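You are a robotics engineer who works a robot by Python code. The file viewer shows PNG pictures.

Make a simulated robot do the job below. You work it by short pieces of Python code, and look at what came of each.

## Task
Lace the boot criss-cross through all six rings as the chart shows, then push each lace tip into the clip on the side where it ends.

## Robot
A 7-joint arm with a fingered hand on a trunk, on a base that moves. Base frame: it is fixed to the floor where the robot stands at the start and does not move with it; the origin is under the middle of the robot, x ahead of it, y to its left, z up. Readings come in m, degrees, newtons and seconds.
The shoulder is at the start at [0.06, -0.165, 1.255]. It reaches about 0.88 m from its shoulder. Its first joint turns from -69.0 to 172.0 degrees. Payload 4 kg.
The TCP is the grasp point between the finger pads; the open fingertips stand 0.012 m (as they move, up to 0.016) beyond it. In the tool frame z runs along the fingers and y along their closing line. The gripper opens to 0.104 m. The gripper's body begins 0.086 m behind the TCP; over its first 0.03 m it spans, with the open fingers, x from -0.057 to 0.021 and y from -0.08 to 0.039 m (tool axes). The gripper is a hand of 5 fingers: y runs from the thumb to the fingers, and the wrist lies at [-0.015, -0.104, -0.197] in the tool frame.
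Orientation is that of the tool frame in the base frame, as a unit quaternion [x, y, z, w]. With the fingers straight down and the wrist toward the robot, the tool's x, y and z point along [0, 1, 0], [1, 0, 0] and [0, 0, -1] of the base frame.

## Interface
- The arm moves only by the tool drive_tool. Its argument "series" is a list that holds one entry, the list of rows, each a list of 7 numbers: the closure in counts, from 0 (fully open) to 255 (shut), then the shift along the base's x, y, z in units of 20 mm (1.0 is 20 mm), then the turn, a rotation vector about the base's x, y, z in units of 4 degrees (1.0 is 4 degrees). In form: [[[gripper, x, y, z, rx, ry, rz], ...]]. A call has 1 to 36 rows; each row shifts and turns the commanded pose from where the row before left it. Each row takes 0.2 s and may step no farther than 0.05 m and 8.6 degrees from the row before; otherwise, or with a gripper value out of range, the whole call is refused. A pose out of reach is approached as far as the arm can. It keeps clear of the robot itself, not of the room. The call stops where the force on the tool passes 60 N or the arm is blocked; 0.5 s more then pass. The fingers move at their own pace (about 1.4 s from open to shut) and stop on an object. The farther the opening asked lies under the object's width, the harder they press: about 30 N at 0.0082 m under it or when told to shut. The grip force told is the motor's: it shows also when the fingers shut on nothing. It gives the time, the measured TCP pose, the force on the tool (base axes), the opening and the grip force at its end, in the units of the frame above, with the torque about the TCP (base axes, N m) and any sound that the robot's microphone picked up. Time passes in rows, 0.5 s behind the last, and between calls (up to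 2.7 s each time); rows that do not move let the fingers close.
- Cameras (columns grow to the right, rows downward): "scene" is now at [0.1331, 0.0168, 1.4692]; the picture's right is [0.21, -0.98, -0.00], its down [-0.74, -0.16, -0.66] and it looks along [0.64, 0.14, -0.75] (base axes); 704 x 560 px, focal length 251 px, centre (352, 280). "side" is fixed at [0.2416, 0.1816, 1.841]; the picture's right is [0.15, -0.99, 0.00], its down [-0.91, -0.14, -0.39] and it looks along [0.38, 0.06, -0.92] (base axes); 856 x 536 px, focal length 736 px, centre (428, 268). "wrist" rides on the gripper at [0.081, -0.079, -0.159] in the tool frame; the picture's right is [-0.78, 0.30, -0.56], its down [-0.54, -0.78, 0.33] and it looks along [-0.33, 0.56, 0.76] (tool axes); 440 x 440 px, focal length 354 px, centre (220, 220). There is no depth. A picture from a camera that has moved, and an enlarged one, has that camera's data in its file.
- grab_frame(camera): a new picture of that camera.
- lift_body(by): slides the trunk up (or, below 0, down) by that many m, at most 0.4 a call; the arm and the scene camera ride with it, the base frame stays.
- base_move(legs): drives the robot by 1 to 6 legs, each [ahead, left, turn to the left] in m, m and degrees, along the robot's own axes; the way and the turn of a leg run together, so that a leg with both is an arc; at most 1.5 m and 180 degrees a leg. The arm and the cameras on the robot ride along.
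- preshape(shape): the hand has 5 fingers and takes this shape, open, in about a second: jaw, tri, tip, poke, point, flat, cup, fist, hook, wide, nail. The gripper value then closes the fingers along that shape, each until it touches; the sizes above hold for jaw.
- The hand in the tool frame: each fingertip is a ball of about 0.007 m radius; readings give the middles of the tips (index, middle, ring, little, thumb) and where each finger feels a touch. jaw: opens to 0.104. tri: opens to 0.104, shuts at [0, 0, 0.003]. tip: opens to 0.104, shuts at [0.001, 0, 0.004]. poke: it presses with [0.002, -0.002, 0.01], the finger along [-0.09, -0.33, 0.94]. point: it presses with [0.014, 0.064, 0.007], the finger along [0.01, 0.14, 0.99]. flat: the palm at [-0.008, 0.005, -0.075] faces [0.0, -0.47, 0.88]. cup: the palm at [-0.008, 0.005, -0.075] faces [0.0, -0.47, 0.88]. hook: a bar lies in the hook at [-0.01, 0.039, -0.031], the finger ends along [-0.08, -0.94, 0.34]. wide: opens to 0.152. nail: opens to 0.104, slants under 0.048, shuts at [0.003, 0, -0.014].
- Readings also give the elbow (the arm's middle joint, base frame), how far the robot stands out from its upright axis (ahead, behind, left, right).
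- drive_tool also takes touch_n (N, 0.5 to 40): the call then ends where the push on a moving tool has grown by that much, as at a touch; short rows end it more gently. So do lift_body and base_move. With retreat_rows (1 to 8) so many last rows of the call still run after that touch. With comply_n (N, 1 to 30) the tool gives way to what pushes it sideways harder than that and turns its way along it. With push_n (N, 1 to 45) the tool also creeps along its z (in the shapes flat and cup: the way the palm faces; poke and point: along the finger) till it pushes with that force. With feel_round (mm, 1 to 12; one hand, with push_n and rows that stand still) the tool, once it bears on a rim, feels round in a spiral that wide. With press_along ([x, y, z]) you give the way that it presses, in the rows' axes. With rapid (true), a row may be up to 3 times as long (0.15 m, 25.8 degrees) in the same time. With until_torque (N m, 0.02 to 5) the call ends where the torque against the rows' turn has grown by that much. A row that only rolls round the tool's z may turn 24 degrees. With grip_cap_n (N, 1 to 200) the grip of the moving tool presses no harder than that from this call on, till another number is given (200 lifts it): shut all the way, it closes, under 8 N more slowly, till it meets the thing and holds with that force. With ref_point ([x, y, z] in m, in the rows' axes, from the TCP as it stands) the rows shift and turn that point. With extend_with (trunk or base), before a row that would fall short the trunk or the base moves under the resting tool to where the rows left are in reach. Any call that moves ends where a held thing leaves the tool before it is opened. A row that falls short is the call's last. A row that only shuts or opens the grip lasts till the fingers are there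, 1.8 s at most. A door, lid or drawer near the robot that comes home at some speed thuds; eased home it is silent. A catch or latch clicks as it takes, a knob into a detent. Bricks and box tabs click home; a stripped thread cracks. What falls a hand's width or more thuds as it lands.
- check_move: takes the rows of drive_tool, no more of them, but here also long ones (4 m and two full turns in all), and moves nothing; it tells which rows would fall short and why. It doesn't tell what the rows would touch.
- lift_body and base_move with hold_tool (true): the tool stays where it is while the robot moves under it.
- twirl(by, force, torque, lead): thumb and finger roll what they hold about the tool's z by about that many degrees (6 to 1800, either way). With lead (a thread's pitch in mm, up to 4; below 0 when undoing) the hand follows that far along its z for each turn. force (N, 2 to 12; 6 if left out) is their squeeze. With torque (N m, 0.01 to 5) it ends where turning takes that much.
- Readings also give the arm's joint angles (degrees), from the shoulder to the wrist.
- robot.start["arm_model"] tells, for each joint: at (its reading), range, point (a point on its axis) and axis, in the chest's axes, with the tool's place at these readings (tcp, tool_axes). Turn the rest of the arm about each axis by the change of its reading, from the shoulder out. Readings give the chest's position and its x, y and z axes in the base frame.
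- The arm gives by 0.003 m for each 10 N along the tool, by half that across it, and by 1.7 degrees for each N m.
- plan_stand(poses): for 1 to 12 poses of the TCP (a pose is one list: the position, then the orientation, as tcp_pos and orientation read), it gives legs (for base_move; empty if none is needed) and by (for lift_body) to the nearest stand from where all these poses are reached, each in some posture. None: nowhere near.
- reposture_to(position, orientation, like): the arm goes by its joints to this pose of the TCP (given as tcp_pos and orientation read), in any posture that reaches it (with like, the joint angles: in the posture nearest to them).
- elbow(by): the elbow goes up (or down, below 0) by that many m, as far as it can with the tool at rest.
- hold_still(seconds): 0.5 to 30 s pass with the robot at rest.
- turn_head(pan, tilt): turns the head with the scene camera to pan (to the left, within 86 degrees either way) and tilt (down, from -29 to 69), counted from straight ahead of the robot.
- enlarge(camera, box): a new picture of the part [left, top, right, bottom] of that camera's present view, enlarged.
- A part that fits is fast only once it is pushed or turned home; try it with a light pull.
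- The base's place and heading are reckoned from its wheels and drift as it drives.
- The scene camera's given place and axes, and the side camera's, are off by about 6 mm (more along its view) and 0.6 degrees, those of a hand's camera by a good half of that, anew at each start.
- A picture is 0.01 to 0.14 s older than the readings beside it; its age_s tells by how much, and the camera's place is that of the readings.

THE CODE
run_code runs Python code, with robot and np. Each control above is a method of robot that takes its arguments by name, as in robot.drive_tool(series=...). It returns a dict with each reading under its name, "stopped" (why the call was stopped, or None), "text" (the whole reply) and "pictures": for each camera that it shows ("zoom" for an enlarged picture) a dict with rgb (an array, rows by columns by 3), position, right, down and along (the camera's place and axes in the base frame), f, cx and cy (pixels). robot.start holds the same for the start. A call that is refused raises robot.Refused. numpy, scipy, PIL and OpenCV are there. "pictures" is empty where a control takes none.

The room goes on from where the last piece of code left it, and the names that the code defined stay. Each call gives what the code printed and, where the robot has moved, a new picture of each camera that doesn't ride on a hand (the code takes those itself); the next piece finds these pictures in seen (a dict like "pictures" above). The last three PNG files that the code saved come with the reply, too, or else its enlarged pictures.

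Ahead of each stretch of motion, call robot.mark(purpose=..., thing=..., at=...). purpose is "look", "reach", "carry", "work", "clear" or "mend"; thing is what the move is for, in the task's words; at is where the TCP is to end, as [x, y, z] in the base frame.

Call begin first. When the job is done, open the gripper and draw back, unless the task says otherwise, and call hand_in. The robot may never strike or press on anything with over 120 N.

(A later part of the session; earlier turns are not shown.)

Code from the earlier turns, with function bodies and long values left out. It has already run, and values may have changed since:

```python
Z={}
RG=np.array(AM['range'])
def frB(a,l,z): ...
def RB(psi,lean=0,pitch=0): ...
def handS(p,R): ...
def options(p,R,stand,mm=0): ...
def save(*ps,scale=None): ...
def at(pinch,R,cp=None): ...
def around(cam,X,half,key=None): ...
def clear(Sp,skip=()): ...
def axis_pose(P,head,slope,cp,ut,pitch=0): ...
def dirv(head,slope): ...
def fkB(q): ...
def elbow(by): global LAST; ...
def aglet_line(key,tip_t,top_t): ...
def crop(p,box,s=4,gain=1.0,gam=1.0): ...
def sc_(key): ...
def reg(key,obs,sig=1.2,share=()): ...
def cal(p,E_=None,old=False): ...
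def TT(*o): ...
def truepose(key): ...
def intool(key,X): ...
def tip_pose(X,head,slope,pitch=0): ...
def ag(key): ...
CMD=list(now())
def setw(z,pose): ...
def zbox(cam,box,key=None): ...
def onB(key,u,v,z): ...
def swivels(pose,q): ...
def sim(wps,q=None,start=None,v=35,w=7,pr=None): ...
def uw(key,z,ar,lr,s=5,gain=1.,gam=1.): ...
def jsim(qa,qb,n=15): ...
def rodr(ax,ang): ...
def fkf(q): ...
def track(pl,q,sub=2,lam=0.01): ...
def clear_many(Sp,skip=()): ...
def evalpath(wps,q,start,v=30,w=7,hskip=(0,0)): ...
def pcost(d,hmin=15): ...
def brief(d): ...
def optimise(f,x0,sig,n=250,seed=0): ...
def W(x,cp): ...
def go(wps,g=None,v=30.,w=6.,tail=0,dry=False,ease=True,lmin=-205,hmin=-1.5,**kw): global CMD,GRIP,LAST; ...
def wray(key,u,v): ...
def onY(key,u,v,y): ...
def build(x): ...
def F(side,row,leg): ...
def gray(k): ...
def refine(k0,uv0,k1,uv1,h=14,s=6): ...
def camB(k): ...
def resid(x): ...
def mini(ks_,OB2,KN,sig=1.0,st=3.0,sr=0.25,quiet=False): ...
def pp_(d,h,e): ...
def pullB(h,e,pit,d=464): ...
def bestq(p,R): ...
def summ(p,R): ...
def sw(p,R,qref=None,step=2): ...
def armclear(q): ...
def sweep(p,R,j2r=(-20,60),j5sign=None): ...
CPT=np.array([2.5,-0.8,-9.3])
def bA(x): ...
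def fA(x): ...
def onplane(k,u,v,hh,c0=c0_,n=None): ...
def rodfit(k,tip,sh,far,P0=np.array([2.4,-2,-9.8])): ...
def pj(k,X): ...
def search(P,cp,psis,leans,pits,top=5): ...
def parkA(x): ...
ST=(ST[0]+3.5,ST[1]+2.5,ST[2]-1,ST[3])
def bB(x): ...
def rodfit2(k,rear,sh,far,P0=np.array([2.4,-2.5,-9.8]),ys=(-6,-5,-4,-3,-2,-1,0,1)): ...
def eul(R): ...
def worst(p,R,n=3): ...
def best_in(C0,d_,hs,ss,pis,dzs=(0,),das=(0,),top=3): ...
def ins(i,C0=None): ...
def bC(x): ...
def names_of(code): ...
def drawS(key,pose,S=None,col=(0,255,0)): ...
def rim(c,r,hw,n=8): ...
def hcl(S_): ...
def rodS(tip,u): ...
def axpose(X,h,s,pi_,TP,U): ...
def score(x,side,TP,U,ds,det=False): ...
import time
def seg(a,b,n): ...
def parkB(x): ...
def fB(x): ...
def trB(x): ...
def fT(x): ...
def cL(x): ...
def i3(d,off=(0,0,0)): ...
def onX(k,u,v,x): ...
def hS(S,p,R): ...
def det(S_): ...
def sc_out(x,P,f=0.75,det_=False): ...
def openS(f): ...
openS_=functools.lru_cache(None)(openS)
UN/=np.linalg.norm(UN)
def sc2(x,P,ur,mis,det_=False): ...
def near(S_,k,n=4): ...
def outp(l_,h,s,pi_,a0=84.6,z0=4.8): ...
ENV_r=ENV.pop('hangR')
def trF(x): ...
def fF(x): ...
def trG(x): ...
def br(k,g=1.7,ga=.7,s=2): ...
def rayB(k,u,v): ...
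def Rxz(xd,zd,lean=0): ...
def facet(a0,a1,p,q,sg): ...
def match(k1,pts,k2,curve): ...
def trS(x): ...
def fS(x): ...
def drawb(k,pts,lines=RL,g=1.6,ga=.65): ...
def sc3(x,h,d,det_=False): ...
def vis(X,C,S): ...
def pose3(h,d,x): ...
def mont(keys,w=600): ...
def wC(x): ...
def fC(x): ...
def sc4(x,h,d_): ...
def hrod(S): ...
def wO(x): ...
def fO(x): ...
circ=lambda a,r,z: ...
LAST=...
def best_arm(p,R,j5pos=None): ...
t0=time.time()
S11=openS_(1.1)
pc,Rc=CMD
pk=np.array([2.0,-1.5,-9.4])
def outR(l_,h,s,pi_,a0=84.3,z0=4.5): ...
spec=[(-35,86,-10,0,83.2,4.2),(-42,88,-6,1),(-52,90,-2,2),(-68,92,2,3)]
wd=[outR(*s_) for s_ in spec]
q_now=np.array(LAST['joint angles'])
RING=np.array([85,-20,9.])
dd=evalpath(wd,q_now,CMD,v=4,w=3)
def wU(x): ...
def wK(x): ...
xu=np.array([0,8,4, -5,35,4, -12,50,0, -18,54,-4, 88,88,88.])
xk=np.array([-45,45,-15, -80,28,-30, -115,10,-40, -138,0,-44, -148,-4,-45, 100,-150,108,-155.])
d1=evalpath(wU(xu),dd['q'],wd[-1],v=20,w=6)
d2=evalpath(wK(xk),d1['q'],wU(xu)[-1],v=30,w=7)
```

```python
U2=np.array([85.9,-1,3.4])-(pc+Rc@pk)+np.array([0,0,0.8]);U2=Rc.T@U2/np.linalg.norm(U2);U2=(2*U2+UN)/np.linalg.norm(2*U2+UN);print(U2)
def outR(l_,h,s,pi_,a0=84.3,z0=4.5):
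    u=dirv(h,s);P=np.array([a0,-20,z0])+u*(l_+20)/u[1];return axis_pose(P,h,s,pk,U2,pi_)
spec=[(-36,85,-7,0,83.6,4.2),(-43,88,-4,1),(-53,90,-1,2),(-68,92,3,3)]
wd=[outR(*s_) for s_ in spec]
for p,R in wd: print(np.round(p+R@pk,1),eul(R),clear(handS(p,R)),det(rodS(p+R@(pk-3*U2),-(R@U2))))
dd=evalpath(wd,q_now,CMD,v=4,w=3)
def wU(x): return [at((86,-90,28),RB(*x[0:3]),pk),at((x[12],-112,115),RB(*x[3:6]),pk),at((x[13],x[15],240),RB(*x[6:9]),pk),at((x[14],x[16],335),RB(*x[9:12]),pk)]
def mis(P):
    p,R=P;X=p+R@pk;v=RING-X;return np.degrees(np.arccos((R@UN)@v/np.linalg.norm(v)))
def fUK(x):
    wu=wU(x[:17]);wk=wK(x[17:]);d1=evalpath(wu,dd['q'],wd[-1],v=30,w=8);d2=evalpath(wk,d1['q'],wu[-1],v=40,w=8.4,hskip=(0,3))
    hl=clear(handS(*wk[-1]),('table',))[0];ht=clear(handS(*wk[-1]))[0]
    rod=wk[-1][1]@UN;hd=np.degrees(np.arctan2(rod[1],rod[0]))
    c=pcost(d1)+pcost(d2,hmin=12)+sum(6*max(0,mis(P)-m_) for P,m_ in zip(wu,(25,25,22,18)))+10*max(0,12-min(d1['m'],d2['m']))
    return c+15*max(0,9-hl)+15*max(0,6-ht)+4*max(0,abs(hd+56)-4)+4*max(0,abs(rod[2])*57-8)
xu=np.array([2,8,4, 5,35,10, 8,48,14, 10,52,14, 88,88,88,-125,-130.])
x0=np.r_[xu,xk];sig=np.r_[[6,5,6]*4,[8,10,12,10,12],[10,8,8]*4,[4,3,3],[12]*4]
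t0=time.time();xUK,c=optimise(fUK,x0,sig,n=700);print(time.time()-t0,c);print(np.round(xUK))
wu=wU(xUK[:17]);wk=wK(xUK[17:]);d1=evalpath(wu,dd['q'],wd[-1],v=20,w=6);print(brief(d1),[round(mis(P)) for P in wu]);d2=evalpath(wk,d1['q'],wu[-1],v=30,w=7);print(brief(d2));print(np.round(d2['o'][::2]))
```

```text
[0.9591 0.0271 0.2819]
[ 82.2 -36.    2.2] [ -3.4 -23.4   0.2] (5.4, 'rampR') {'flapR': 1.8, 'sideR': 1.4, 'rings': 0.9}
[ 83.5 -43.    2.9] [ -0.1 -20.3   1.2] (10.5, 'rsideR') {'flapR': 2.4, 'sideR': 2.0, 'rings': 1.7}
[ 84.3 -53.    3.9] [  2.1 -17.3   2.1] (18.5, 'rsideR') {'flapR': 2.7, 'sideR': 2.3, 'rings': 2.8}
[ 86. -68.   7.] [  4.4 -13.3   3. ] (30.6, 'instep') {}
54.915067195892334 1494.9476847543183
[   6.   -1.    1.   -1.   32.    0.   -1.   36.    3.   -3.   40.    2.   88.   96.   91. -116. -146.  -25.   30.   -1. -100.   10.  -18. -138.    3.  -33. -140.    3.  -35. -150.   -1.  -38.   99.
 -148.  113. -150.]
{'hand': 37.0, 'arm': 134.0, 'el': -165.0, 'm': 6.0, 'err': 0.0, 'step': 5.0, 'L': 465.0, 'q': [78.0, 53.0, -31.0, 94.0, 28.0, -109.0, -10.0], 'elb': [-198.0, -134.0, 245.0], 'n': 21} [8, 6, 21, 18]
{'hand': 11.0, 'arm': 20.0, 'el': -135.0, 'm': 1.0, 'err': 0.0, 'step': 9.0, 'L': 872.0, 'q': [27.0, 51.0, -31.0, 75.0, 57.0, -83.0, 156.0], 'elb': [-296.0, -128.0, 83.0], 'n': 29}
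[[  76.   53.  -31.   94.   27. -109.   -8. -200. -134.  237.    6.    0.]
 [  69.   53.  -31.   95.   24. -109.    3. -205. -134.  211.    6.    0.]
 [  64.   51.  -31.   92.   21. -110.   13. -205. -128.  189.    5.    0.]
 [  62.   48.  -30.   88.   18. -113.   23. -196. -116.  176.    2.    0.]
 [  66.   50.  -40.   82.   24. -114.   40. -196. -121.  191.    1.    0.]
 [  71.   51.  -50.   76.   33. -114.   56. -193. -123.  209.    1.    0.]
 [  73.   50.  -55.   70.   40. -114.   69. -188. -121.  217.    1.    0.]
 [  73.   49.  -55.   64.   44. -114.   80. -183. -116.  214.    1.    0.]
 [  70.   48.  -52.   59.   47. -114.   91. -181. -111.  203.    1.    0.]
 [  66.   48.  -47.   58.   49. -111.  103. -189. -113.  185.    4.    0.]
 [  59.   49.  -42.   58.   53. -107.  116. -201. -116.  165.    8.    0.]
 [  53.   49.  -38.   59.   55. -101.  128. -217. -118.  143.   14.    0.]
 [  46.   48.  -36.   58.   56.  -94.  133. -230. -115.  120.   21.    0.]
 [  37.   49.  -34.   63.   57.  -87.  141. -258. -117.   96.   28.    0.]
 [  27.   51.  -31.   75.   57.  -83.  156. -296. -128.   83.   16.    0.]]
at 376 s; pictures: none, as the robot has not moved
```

```python
robot.mark(purpose="work", thing="pull the lace through the right top ring", at=[float(x) for x in frB(*wu[-1][0])])
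r=go(wd,v=4,w=3,touch_n=3,hmin=0)
zbox('wrist',[110,190,330,410],'w160');around('side',np.array([75,0,5.]),60,'d160');around('scene',np.array([75,-5,5.]),28,'s160')
save(Z['w160'],Z['d160'],Z['s160'])
```

```text
rows 12 hand ((2.7, 'rampR'), 0, 12) elbow l min -152 joint margin 47 err 0.0 arm (107.0, 'toe') end [  19.   57.   -6.   94.   69.  -66.    6. -332. -152.  100.]
t 379.2 stop None tcpB [ 87.7 -67.7  -0.3] F [0.1, 0.0, -0.6] w 0.0001 gf 5.2 q [19.5, 57.0, -6.0, 94.5, 68.5, -66.3, 6.5] elbow [-332. -154.  102.] tips [0.0037, 0.0064, -0.013] [0.0022, -0.0078, -0.0155] chestz 1.2556
    touch: [[-0.0002, -0.0001, -0.008], -, -, -, [0.0005, -0.0032, -0.0077]]
    joints allow a turn about the tool's z of: [180.0, -110.0]
read-cmd [-0.28  0.    2.15] [0.19 0.53 0.08]
at 379 s; pictures: scene, side, v0.png, v1.png, v2.png
```

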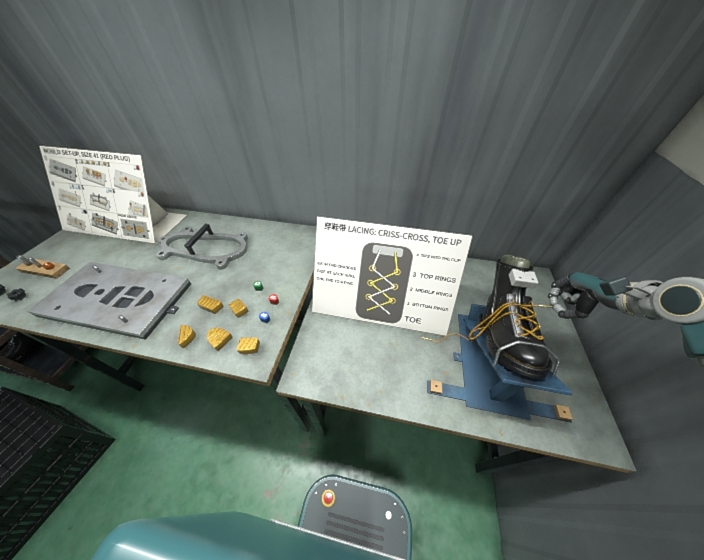

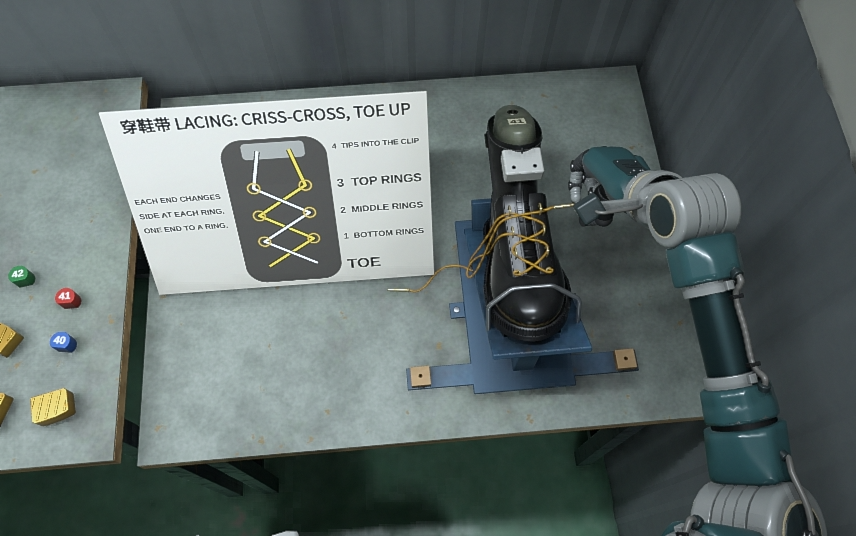

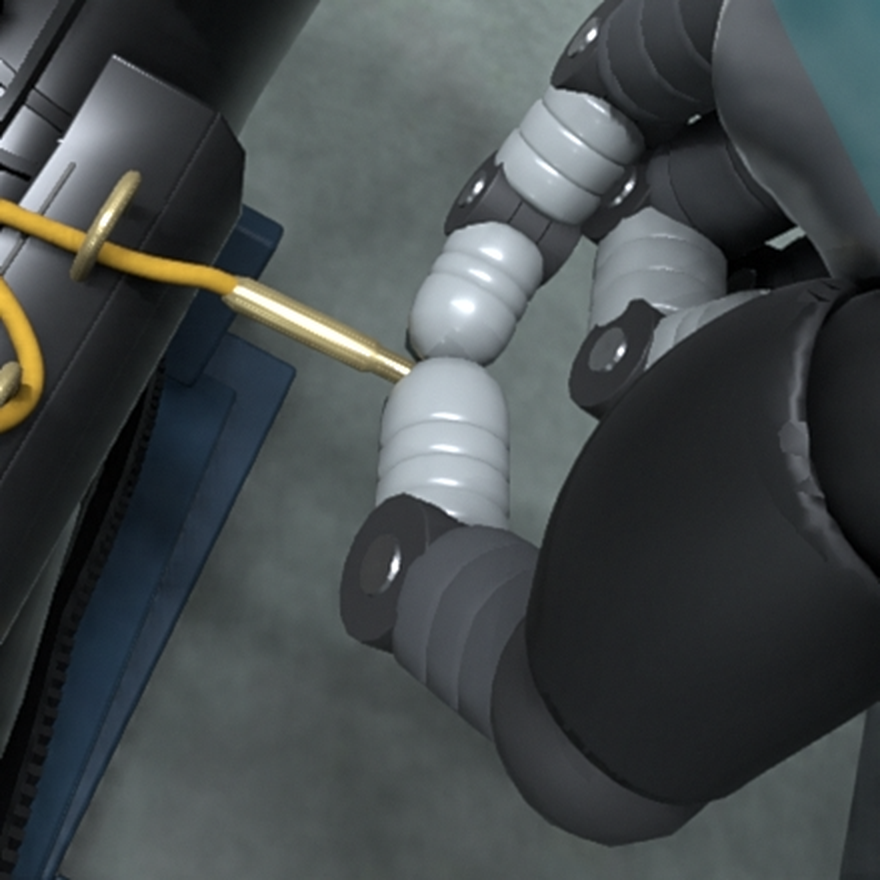

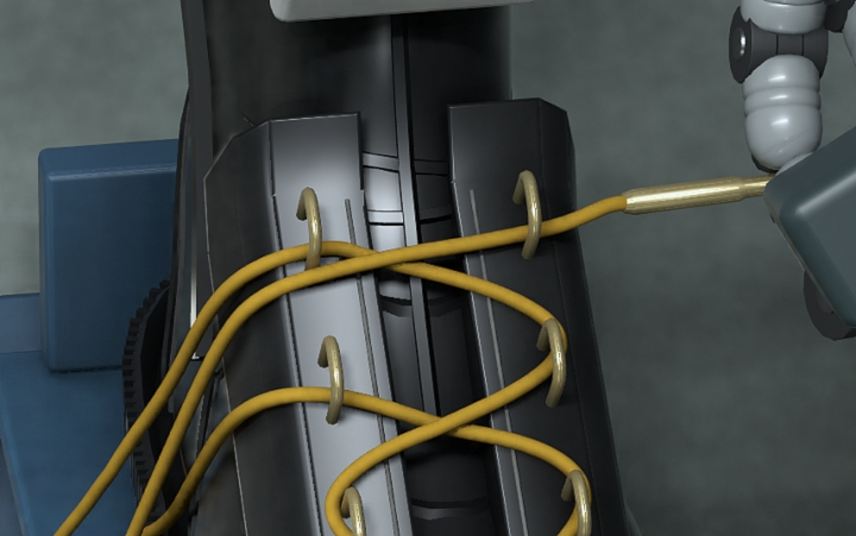

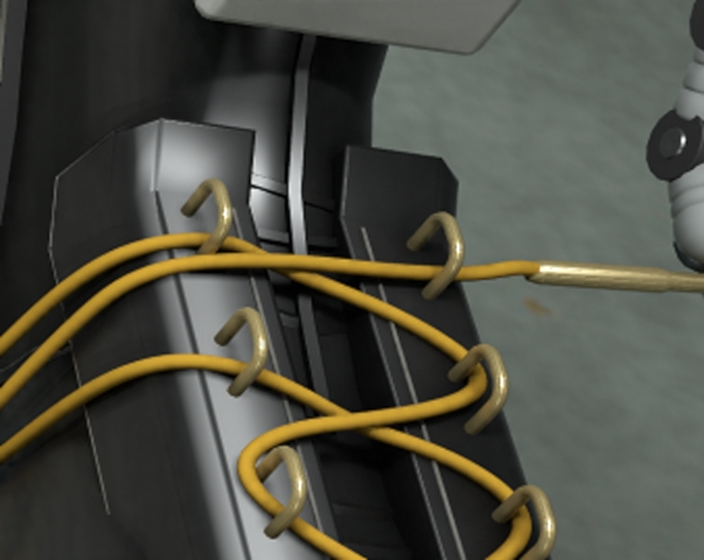

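```python
q_now=np.array(LAST['joint angles']);st=tuple(CMD)
def fUK(x):
    wu=wU(x[:17]);wk=wK(x[17:]);d1=evalpath(wu,q_now,st,v=30,w=8);d2=evalpath(wk,d1['q'],wu[-1],v=40,w=8.4,hskip=(0,3))
    hl=clear(handS(*wk[-1]),('table',))[0];ht=clear(handS(*wk[-1]))[0]
    rod=wk[-1][1]@UN;hd=np.degrees(np.arctan2(rod[1],rod[0]))
    mm=np.r_[d1['o'][:,10],d2['o'][:,10]]
    c=pcost(d1)+pcost(d2,hmin=12)+sum(6*max(0,mis(P)-m_) for P,m_ in zip(wu,(25,25,22,20)))+3*np.maximum(0,9-mm).sum()
    return c+15*max(0,9-hl)+15*max(0,6-ht)+4*max(0,abs(hd+56)-4)+4*max(0,abs(rod[2])*57-8)
x0=xUK.copy();x0[17:29]=[-30,25,-18,-80,5,-32,-125,0,-40,-140,0,-40]
t0=time.time();xUK,c=optimise(fUK,x0,sig,n=700,seed=2);print(time.time()-t0,c);print(np.round(xUK))
wu=wU(xUK[:17]);wk=wK(xUK[17:]);d1=evalpath(wu,q_now,st,v=20,w=6);print(brief(d1),[round(mis(P)) for P in wu],[round(np.linalg.norm(p+R@pk-RING)) for p,R in wu]);d2=evalpath(wk,d1['q'],wu[-1],v=30,w=7);print(brief(d2));print(np.round(d2['o'][::2]))
```

```text
42.966020584106445 1527.8291540428695
[   1.   -3.   -5.   -5.   25.   -2.   -6.   38.    6.   -5.   39.    8.  111.  109.  110. -118. -158.  -46.   22.   -3.  -70.   -1.   -9. -130.   -4.  -29. -137.   -4.  -41. -148.    2.  -40.  104.
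 -163.  120. -150.]
{'hand': 36.0, 'arm': 133.0, 'el': -157.0, 'm': 12.0, 'err': 0.0, 'step': 6.0, 'L': 479.0, 'q': [77.0, 54.0, -32.0, 92.0, 26.0, -102.0, -6.0], 'elb': [-203.0, -137.0, 242.0], 'n': 20} [7, 17, 21, 21] [73, 143, 252, 355]
{'hand': 11.0, 'arm': 14.0, 'el': -136.0, 'm': 1.0, 'err': 0.0, 'step': 10.0, 'L': 874.0, 'q': [21.0, 39.0, -7.0, 73.0, 42.0, -92.0, 141.0], 'elb': [-298.0, -81.0, 30.0], 'n': 27}
[[  77.   53.  -33.   92.   25. -104.   -3. -201. -136.  240.   11.    0.]
 [  75.   51.  -33.   89.   21. -109.    6. -194. -128.  231.    6.    0.]
 [  73.   49.  -33.   85.   18. -114.   16. -185. -119.  218.    1.    0.]
 [  77.   52.  -47.   79.   29. -114.   34. -194. -130.  236.    1.    0.]
 [  69.   53.  -43.   79.   32. -111.   49. -203. -131.  207.    4.    0.]
 [  60.   52.  -38.   79.   33. -106.   64. -215. -131.  175.    9.    0.]
 [  53.   52.  -34.   78.   35. -102.   77. -226. -129.  151.   13.    0.]
 [  50.   49.  -31.   75.   34. -103.   88. -224. -120.  138.   12.    0.]
 [  48.   47.  -28.   72.   35. -104.   99. -222. -112.  126.   11.    0.]
 [  46.   45.  -24.   69.   35. -105.  110. -221. -105.  115.   10.    0.]
 [  43.   43.  -20.   66.   36. -104.  121. -224.  -97.  100.   11.    0.]
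 [  36.   42.  -14.   65.   39.  -97.  128. -245.  -92.   75.   18.    0.]
 [  27.   40.   -9.   67.   42.  -91.  134. -275.  -85.   46.   24.    0.]
 [  21.   39.   -7.   73.   42.  -92.  141. -298.  -81.   30.   23.    0.]]
at 379 s; pictures: none, as the robot has not moved
```

```python
wu=[at((88,-92,28),RB(2,-1,0),pk),at((98,-114,115),RB(-2,25,1),pk),at((102,-132,240),RB(-3,38,6),pk),at((103,-140,292),RB(-3,40,8),pk)]
print([round(np.linalg.norm(p+R@pk-RING)) for p,R in wu],[round(mis(P)) for P in wu])
r=go(wu,v=19,w=6)
around('side',np.array([65,10,-5.]),60,'d161');around('scene',np.array([65,10,-10.]),34,'s161');zbox('wrist',[130,210,290,370],'w161')
save(Z['d161'],Z['s161'],Z['w161'])
```

```text
[75, 142, 257, 308] [4, 13, 17, 19]
rows 19 hand ((36.7, 'instep'), 0, 19) elbow l min -162 joint margin 14 err 0.3 arm (129.8, 'toe') end [  69.   56.  -30.  100.   26. -101.   -2. -219. -145.  214.]
t 383.5 stop None tcpB [ 105.  -148.9  290.3] F [-0.6, 0.4, -0.4] w 0.0001 gf 4.8 q [69.4, 54.9, -29.9, 100.2, 25.5, -102.3, -2.8] elbow [-219. -139.  217.] tips [0.0037, 0.0064, -0.013] [0.0022, -0.0078, -0.0155] chestz 1.254
    touch: [[-0.0001, -0.0001, -0.008], -, -, -, [0.0005, -0.0032, -0.0086]]
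    joints allow a turn about the tool's z of: [180.0, -130.0]
read-cmd [ 0.05 -1.2   3.9 ] [-0.01  0.3  -0.01]
at 384 s; pictures: scene, side, v0.png, v1.png, v2.png
```

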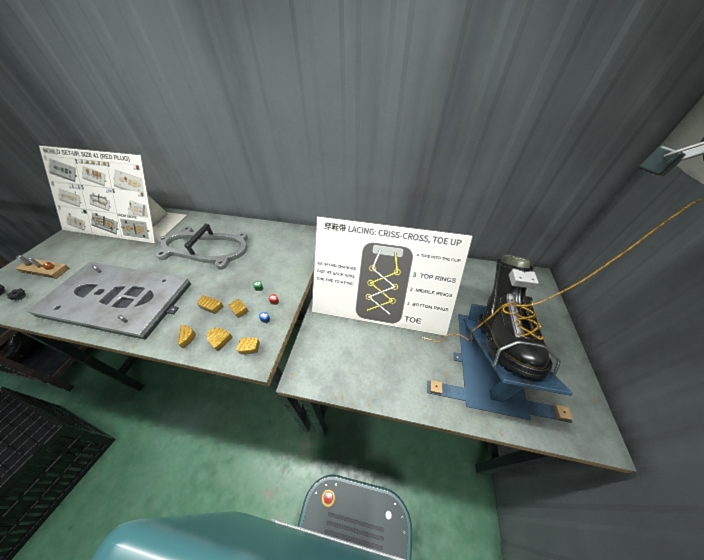

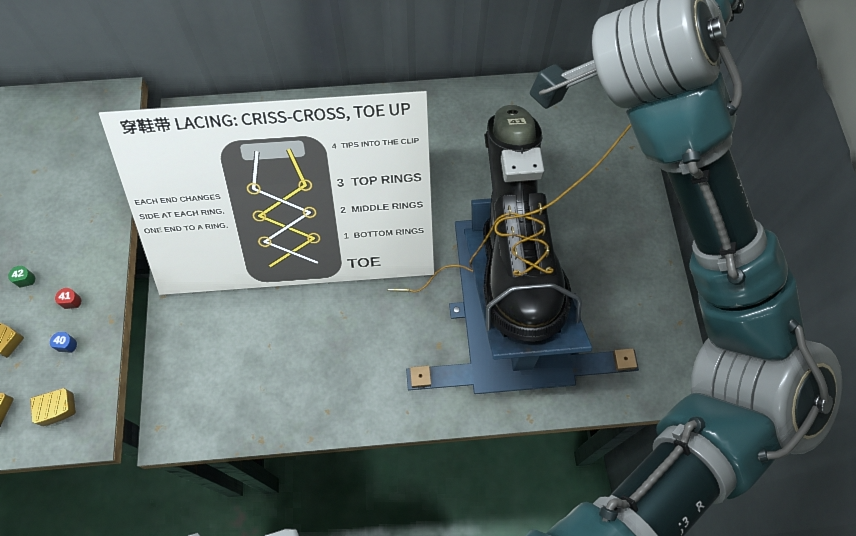

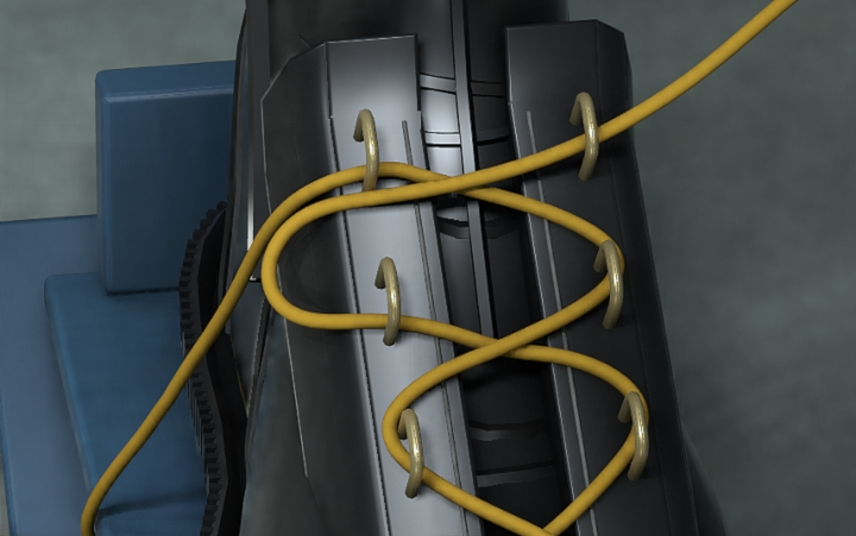

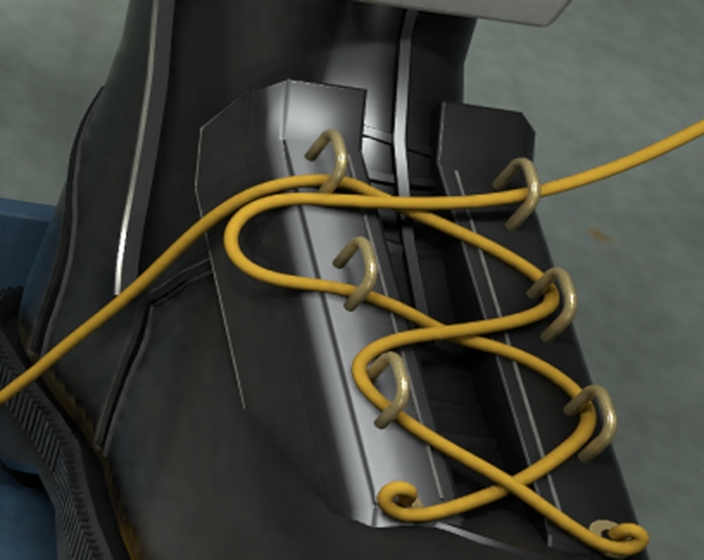

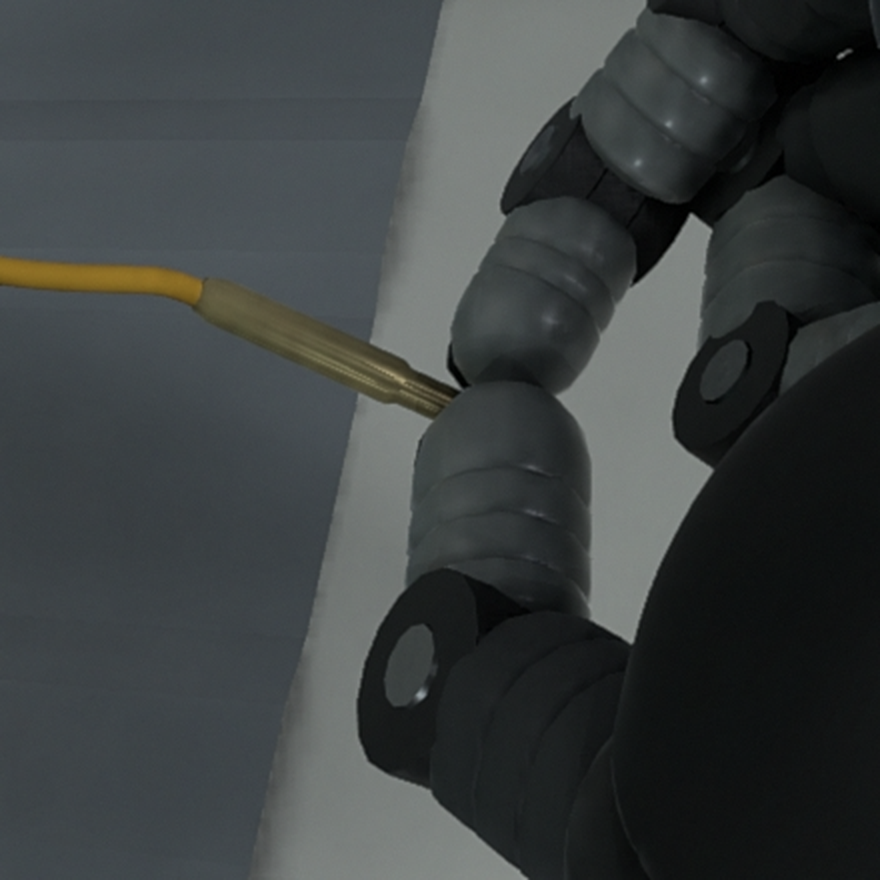

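```python
r=go([at((105,-153,327),RB(-3,42,9),pk)],v=9,w=4,tail=1)
around('side',np.array([60,0,0.]),50,'d162');around('scene',np.array([60,0,0.]),28,'s162');zbox('wrist',[130,210,290,370],'w162')
save(Z['d162'],Z['s162'],Z['w162'])
```

```text
rows 7 hand ((106.9, 'wall'), 5, 6) elbow l min -144 joint margin 14 err 0.0 arm (205.0, 'toe') end [  73.   55.  -30.   97.   25. -101.   -7. -210. -141.  230.]
t 385.1 stop None tcpB [ 104.4 -161.   324.2] F [0.0, 0.1, -1.2] w 0.0001 gf 5.0 q [74.1, 54.2, -30.5, 97.3, 24.2, -102.4, -6.6] elbow [-208. -137.  229.] tips [0.0041, 0.005, -0.0131] [0.0037, -0.0079, -0.0151] chestz 1.254
    touch: [[0.0018, 0.0, -0.0082], -, -, -, [0.001, -0.0024, -0.0075]]
    joints allow a turn about the tool's z of: [170.0, -120.0]
read-cmd [-2.59 -0.12  2.5 ] [ 0.1   0.08 -0.28]
at 385 s; pictures: scene, side, v0.png, v1.png, v2.png
```

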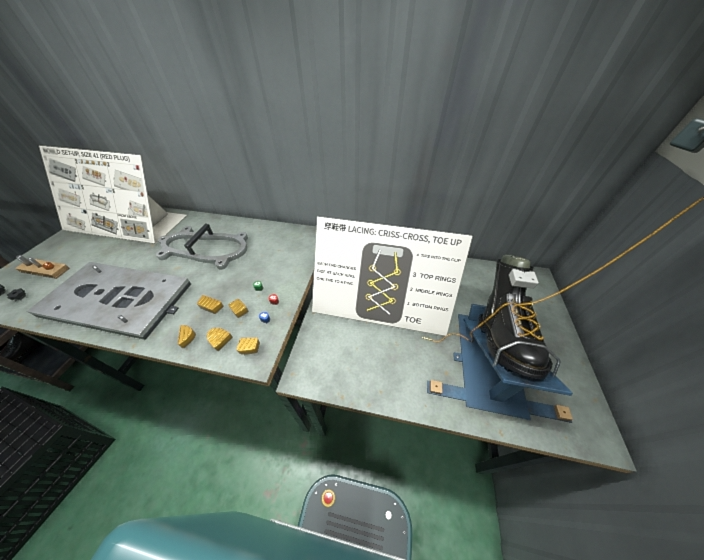

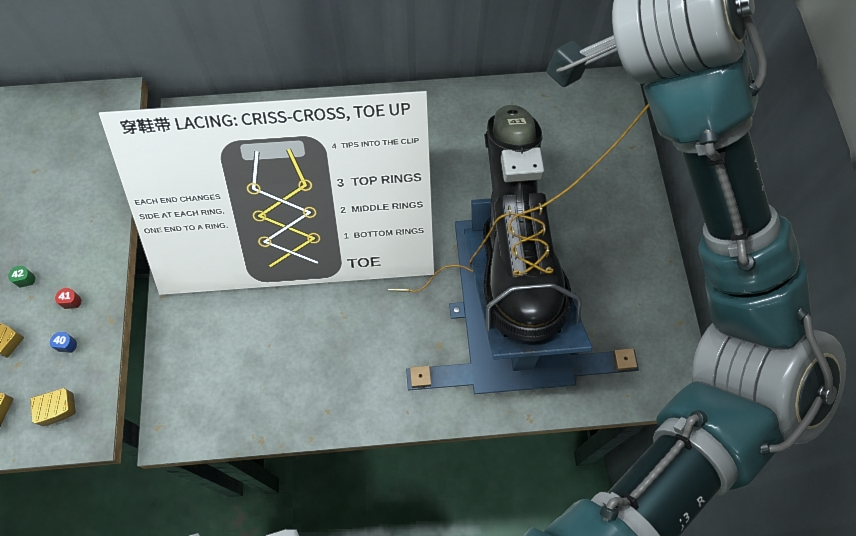

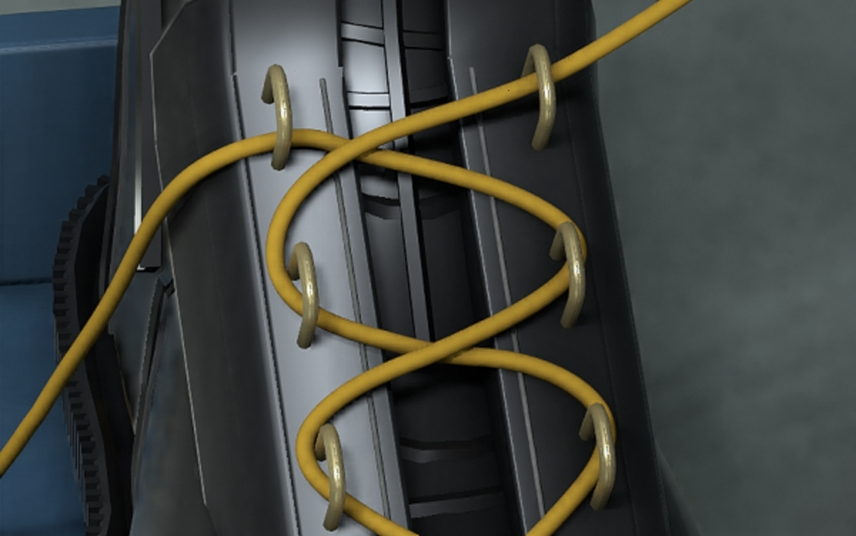

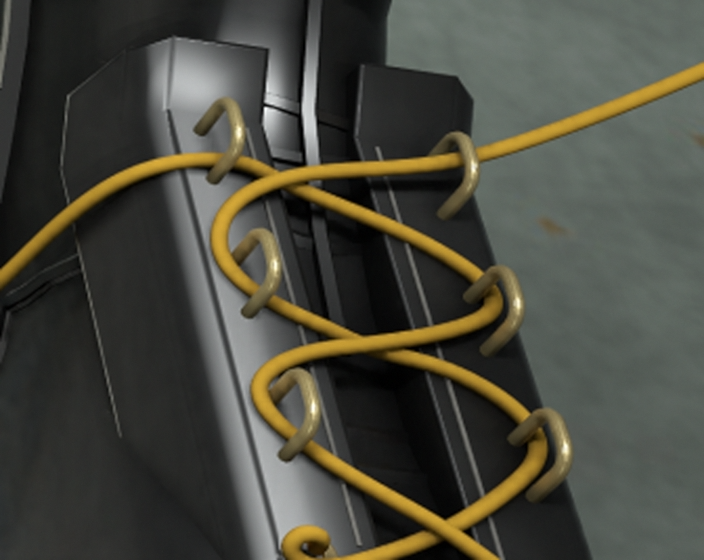

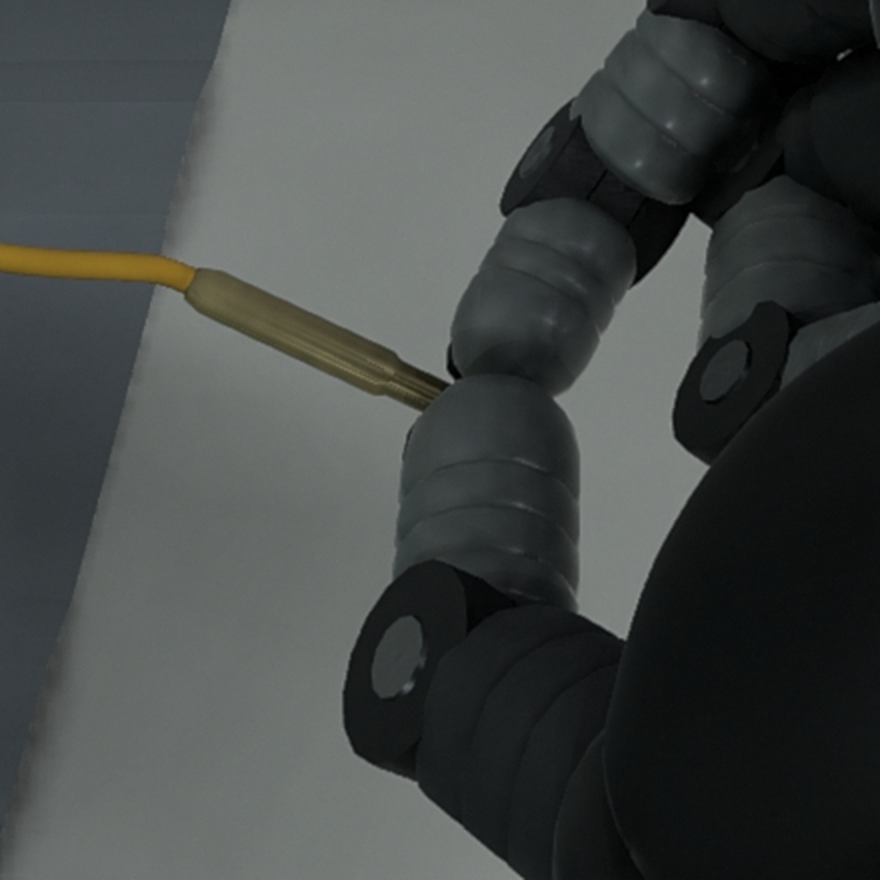

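```python
r=go([at((105.3,-155.3,332),RB(-3,42.5,9),pk)],v=2.5,w=4,tail=1,touch_n=3)
around('side',np.array([55,0,0.]),55,'d163');zbox('wrist',[130,210,290,370],'w163')
save(Z['d163'],Z['w163'])
```

```text
rows 5 hand ((105.1, 'wall'), 3, 4) elbow l min -140 joint margin 14 err 0.0 arm (212.2, 'toe') end [  74.   54.  -31.   96.   24. -101.   -8. -208. -140.  232.]
t 386.3 stop None tcpB [ 106.  -164.5  328.1] F [-1.1, -0.8, 0.2] w 0.0001 gf 4.5 q [74.8, 54.1, -30.7, 96.7, 23.9, -102.3, -7.4] elbow [-208. -140.  237.] tips [0.0041, 0.004, -0.0138] [0.0035, -0.0062, -0.0156] chestz 1.254
    joints allow a turn about the tool's z of: [160.0, -120.0]
    heard: thud
read-cmd [-1.19 -1.29  1.33] [-0.    0.07 -0.23]
at 386 s; pictures: scene, side, v0.png, v1.png
```

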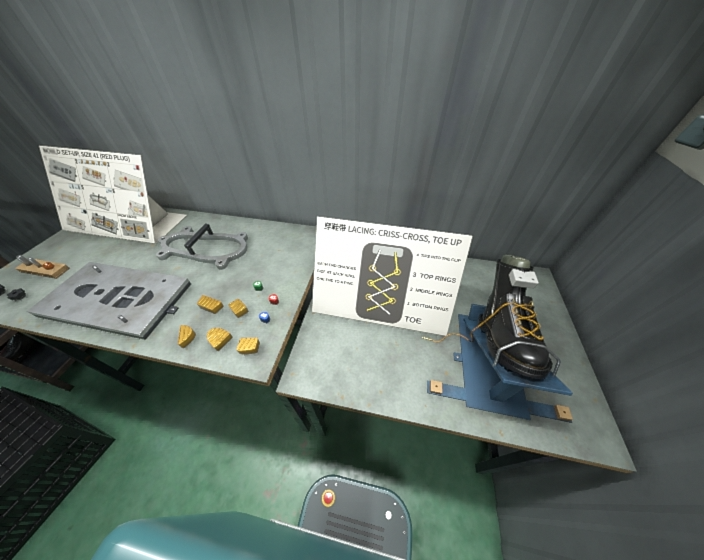

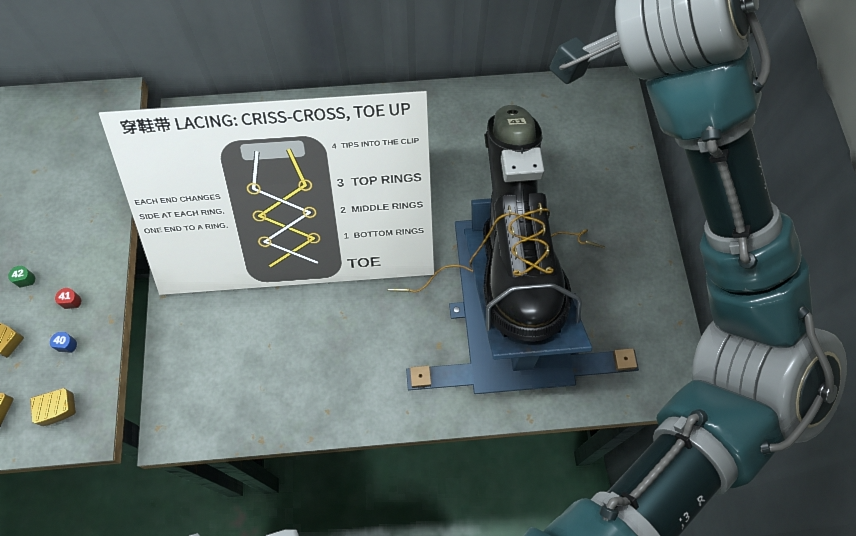

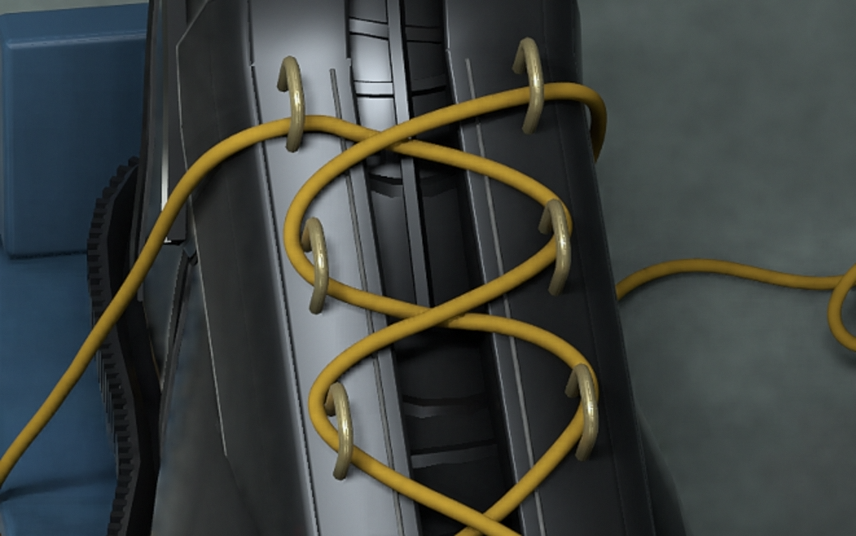

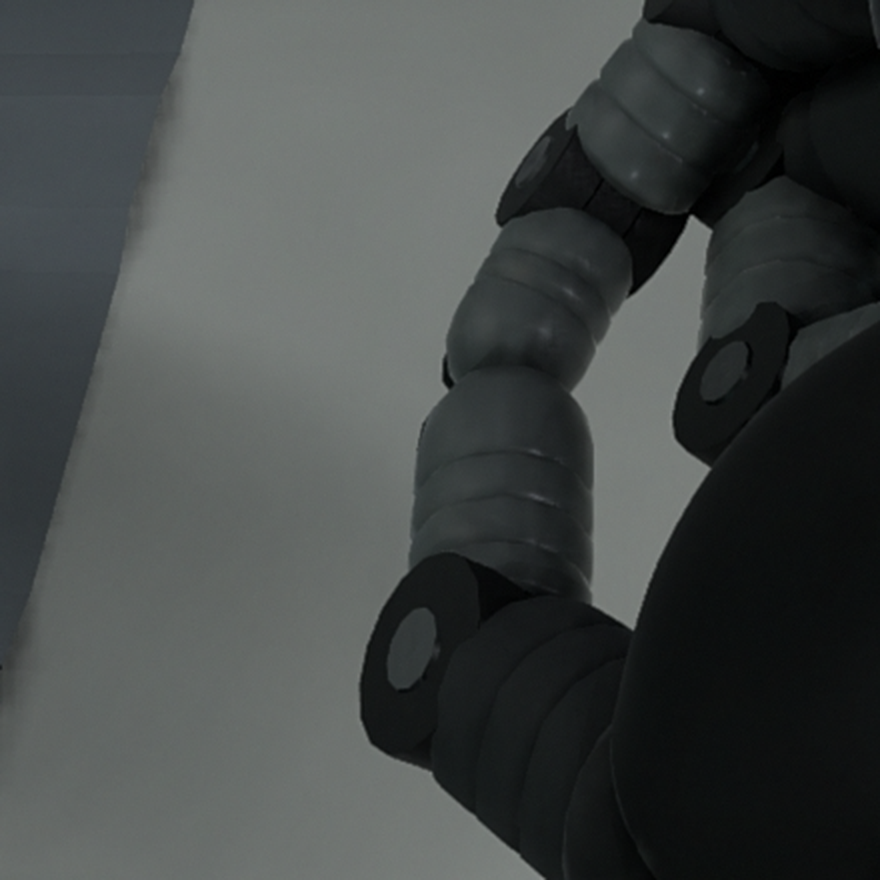

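```python
zbox('side',[545,210,625,260],'d164');zbox('scene',[545,300,605,348],'s164');zbox('wrist',[0,0,440,440],'w164')
save(br('d164',1.5,.7),br('s164',1.8,.7),Z['w164'])
```

```text
at 387 s; pictures: v0.png, v1.png, v2.png
```

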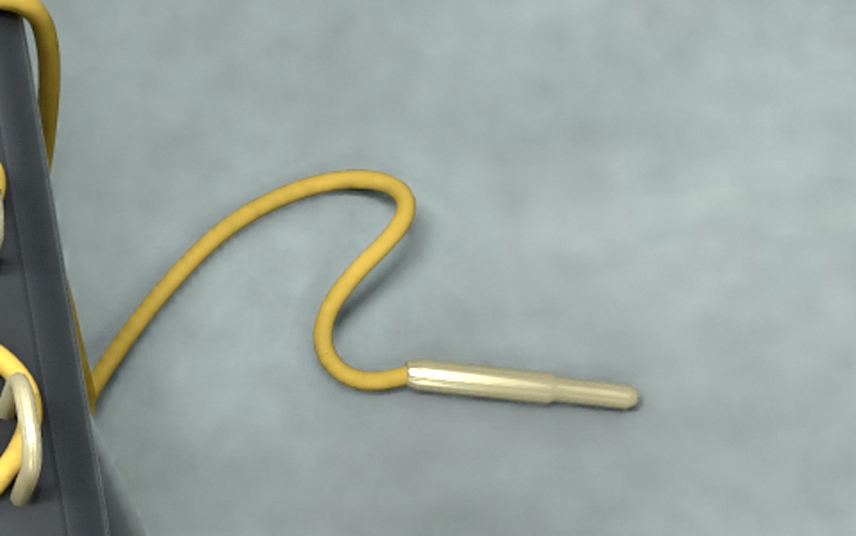

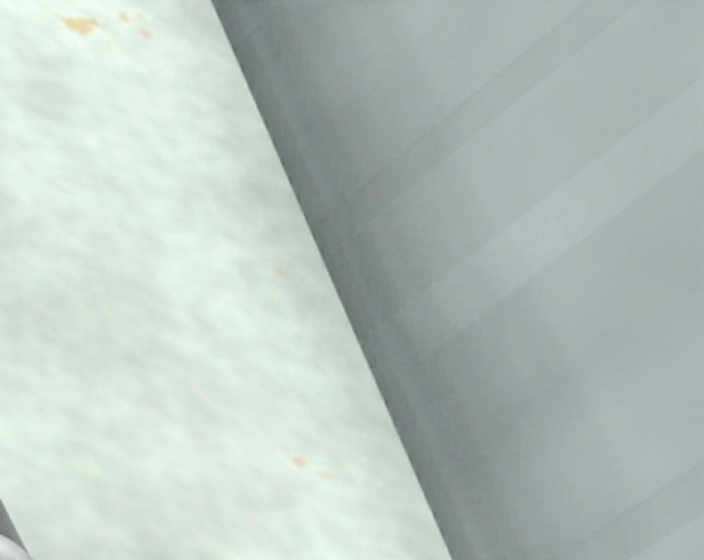

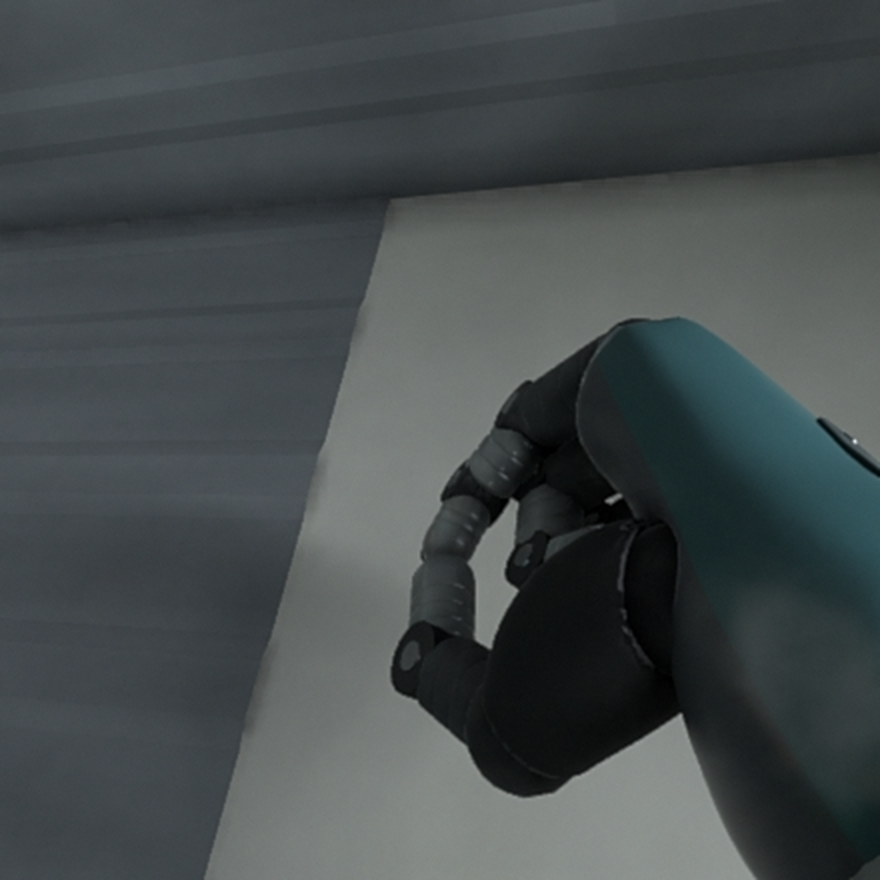

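```python
zc=-199.0
rA=onB('d164',408,374,zc);tA=onB('d164',640,398,zc);u=(tA-rA)/np.linalg.norm(tA-rA);print(rA,tA,np.linalg.norm(tA-rA),np.degrees(np.arctan2(u[1],u[0])))
print([onB('d164',*p,zc).tolist() for p in [(370,380),(325,340),(350,280),(403,205),(350,180),(240,220),(160,295),(100,380)]])
around('side',np.array([85,-90,-199.]),90,'d164b');save(br('d164b',1.3,.7))
print(CMD[0],eul(CMD[1]),LAST['joint angles'])
```

```text
[ 118.5 -124.  -199. ] [ 111.7 -157.5 -199. ] 34.18318299983195 -101.47429168902939
[[118.0, -118.3, -199.0], [125.1, -112.7, -199.0], [134.5, -118.0, -199.0], [146.0, -128.0, -199.0], [150.8, -120.8, -199.0], [145.7, -103.3, -199.0], [134.5, -89.5, -199.0], [121.5, -78.5, -199.0]]
[ 107.2416 -163.2376  326.7241] [-11.2  41.9  12.1] [74.8, 54.1, -30.7, 96.7, 23.9, -102.3, -7.4]
at 387 s; pictures: v0.png
```

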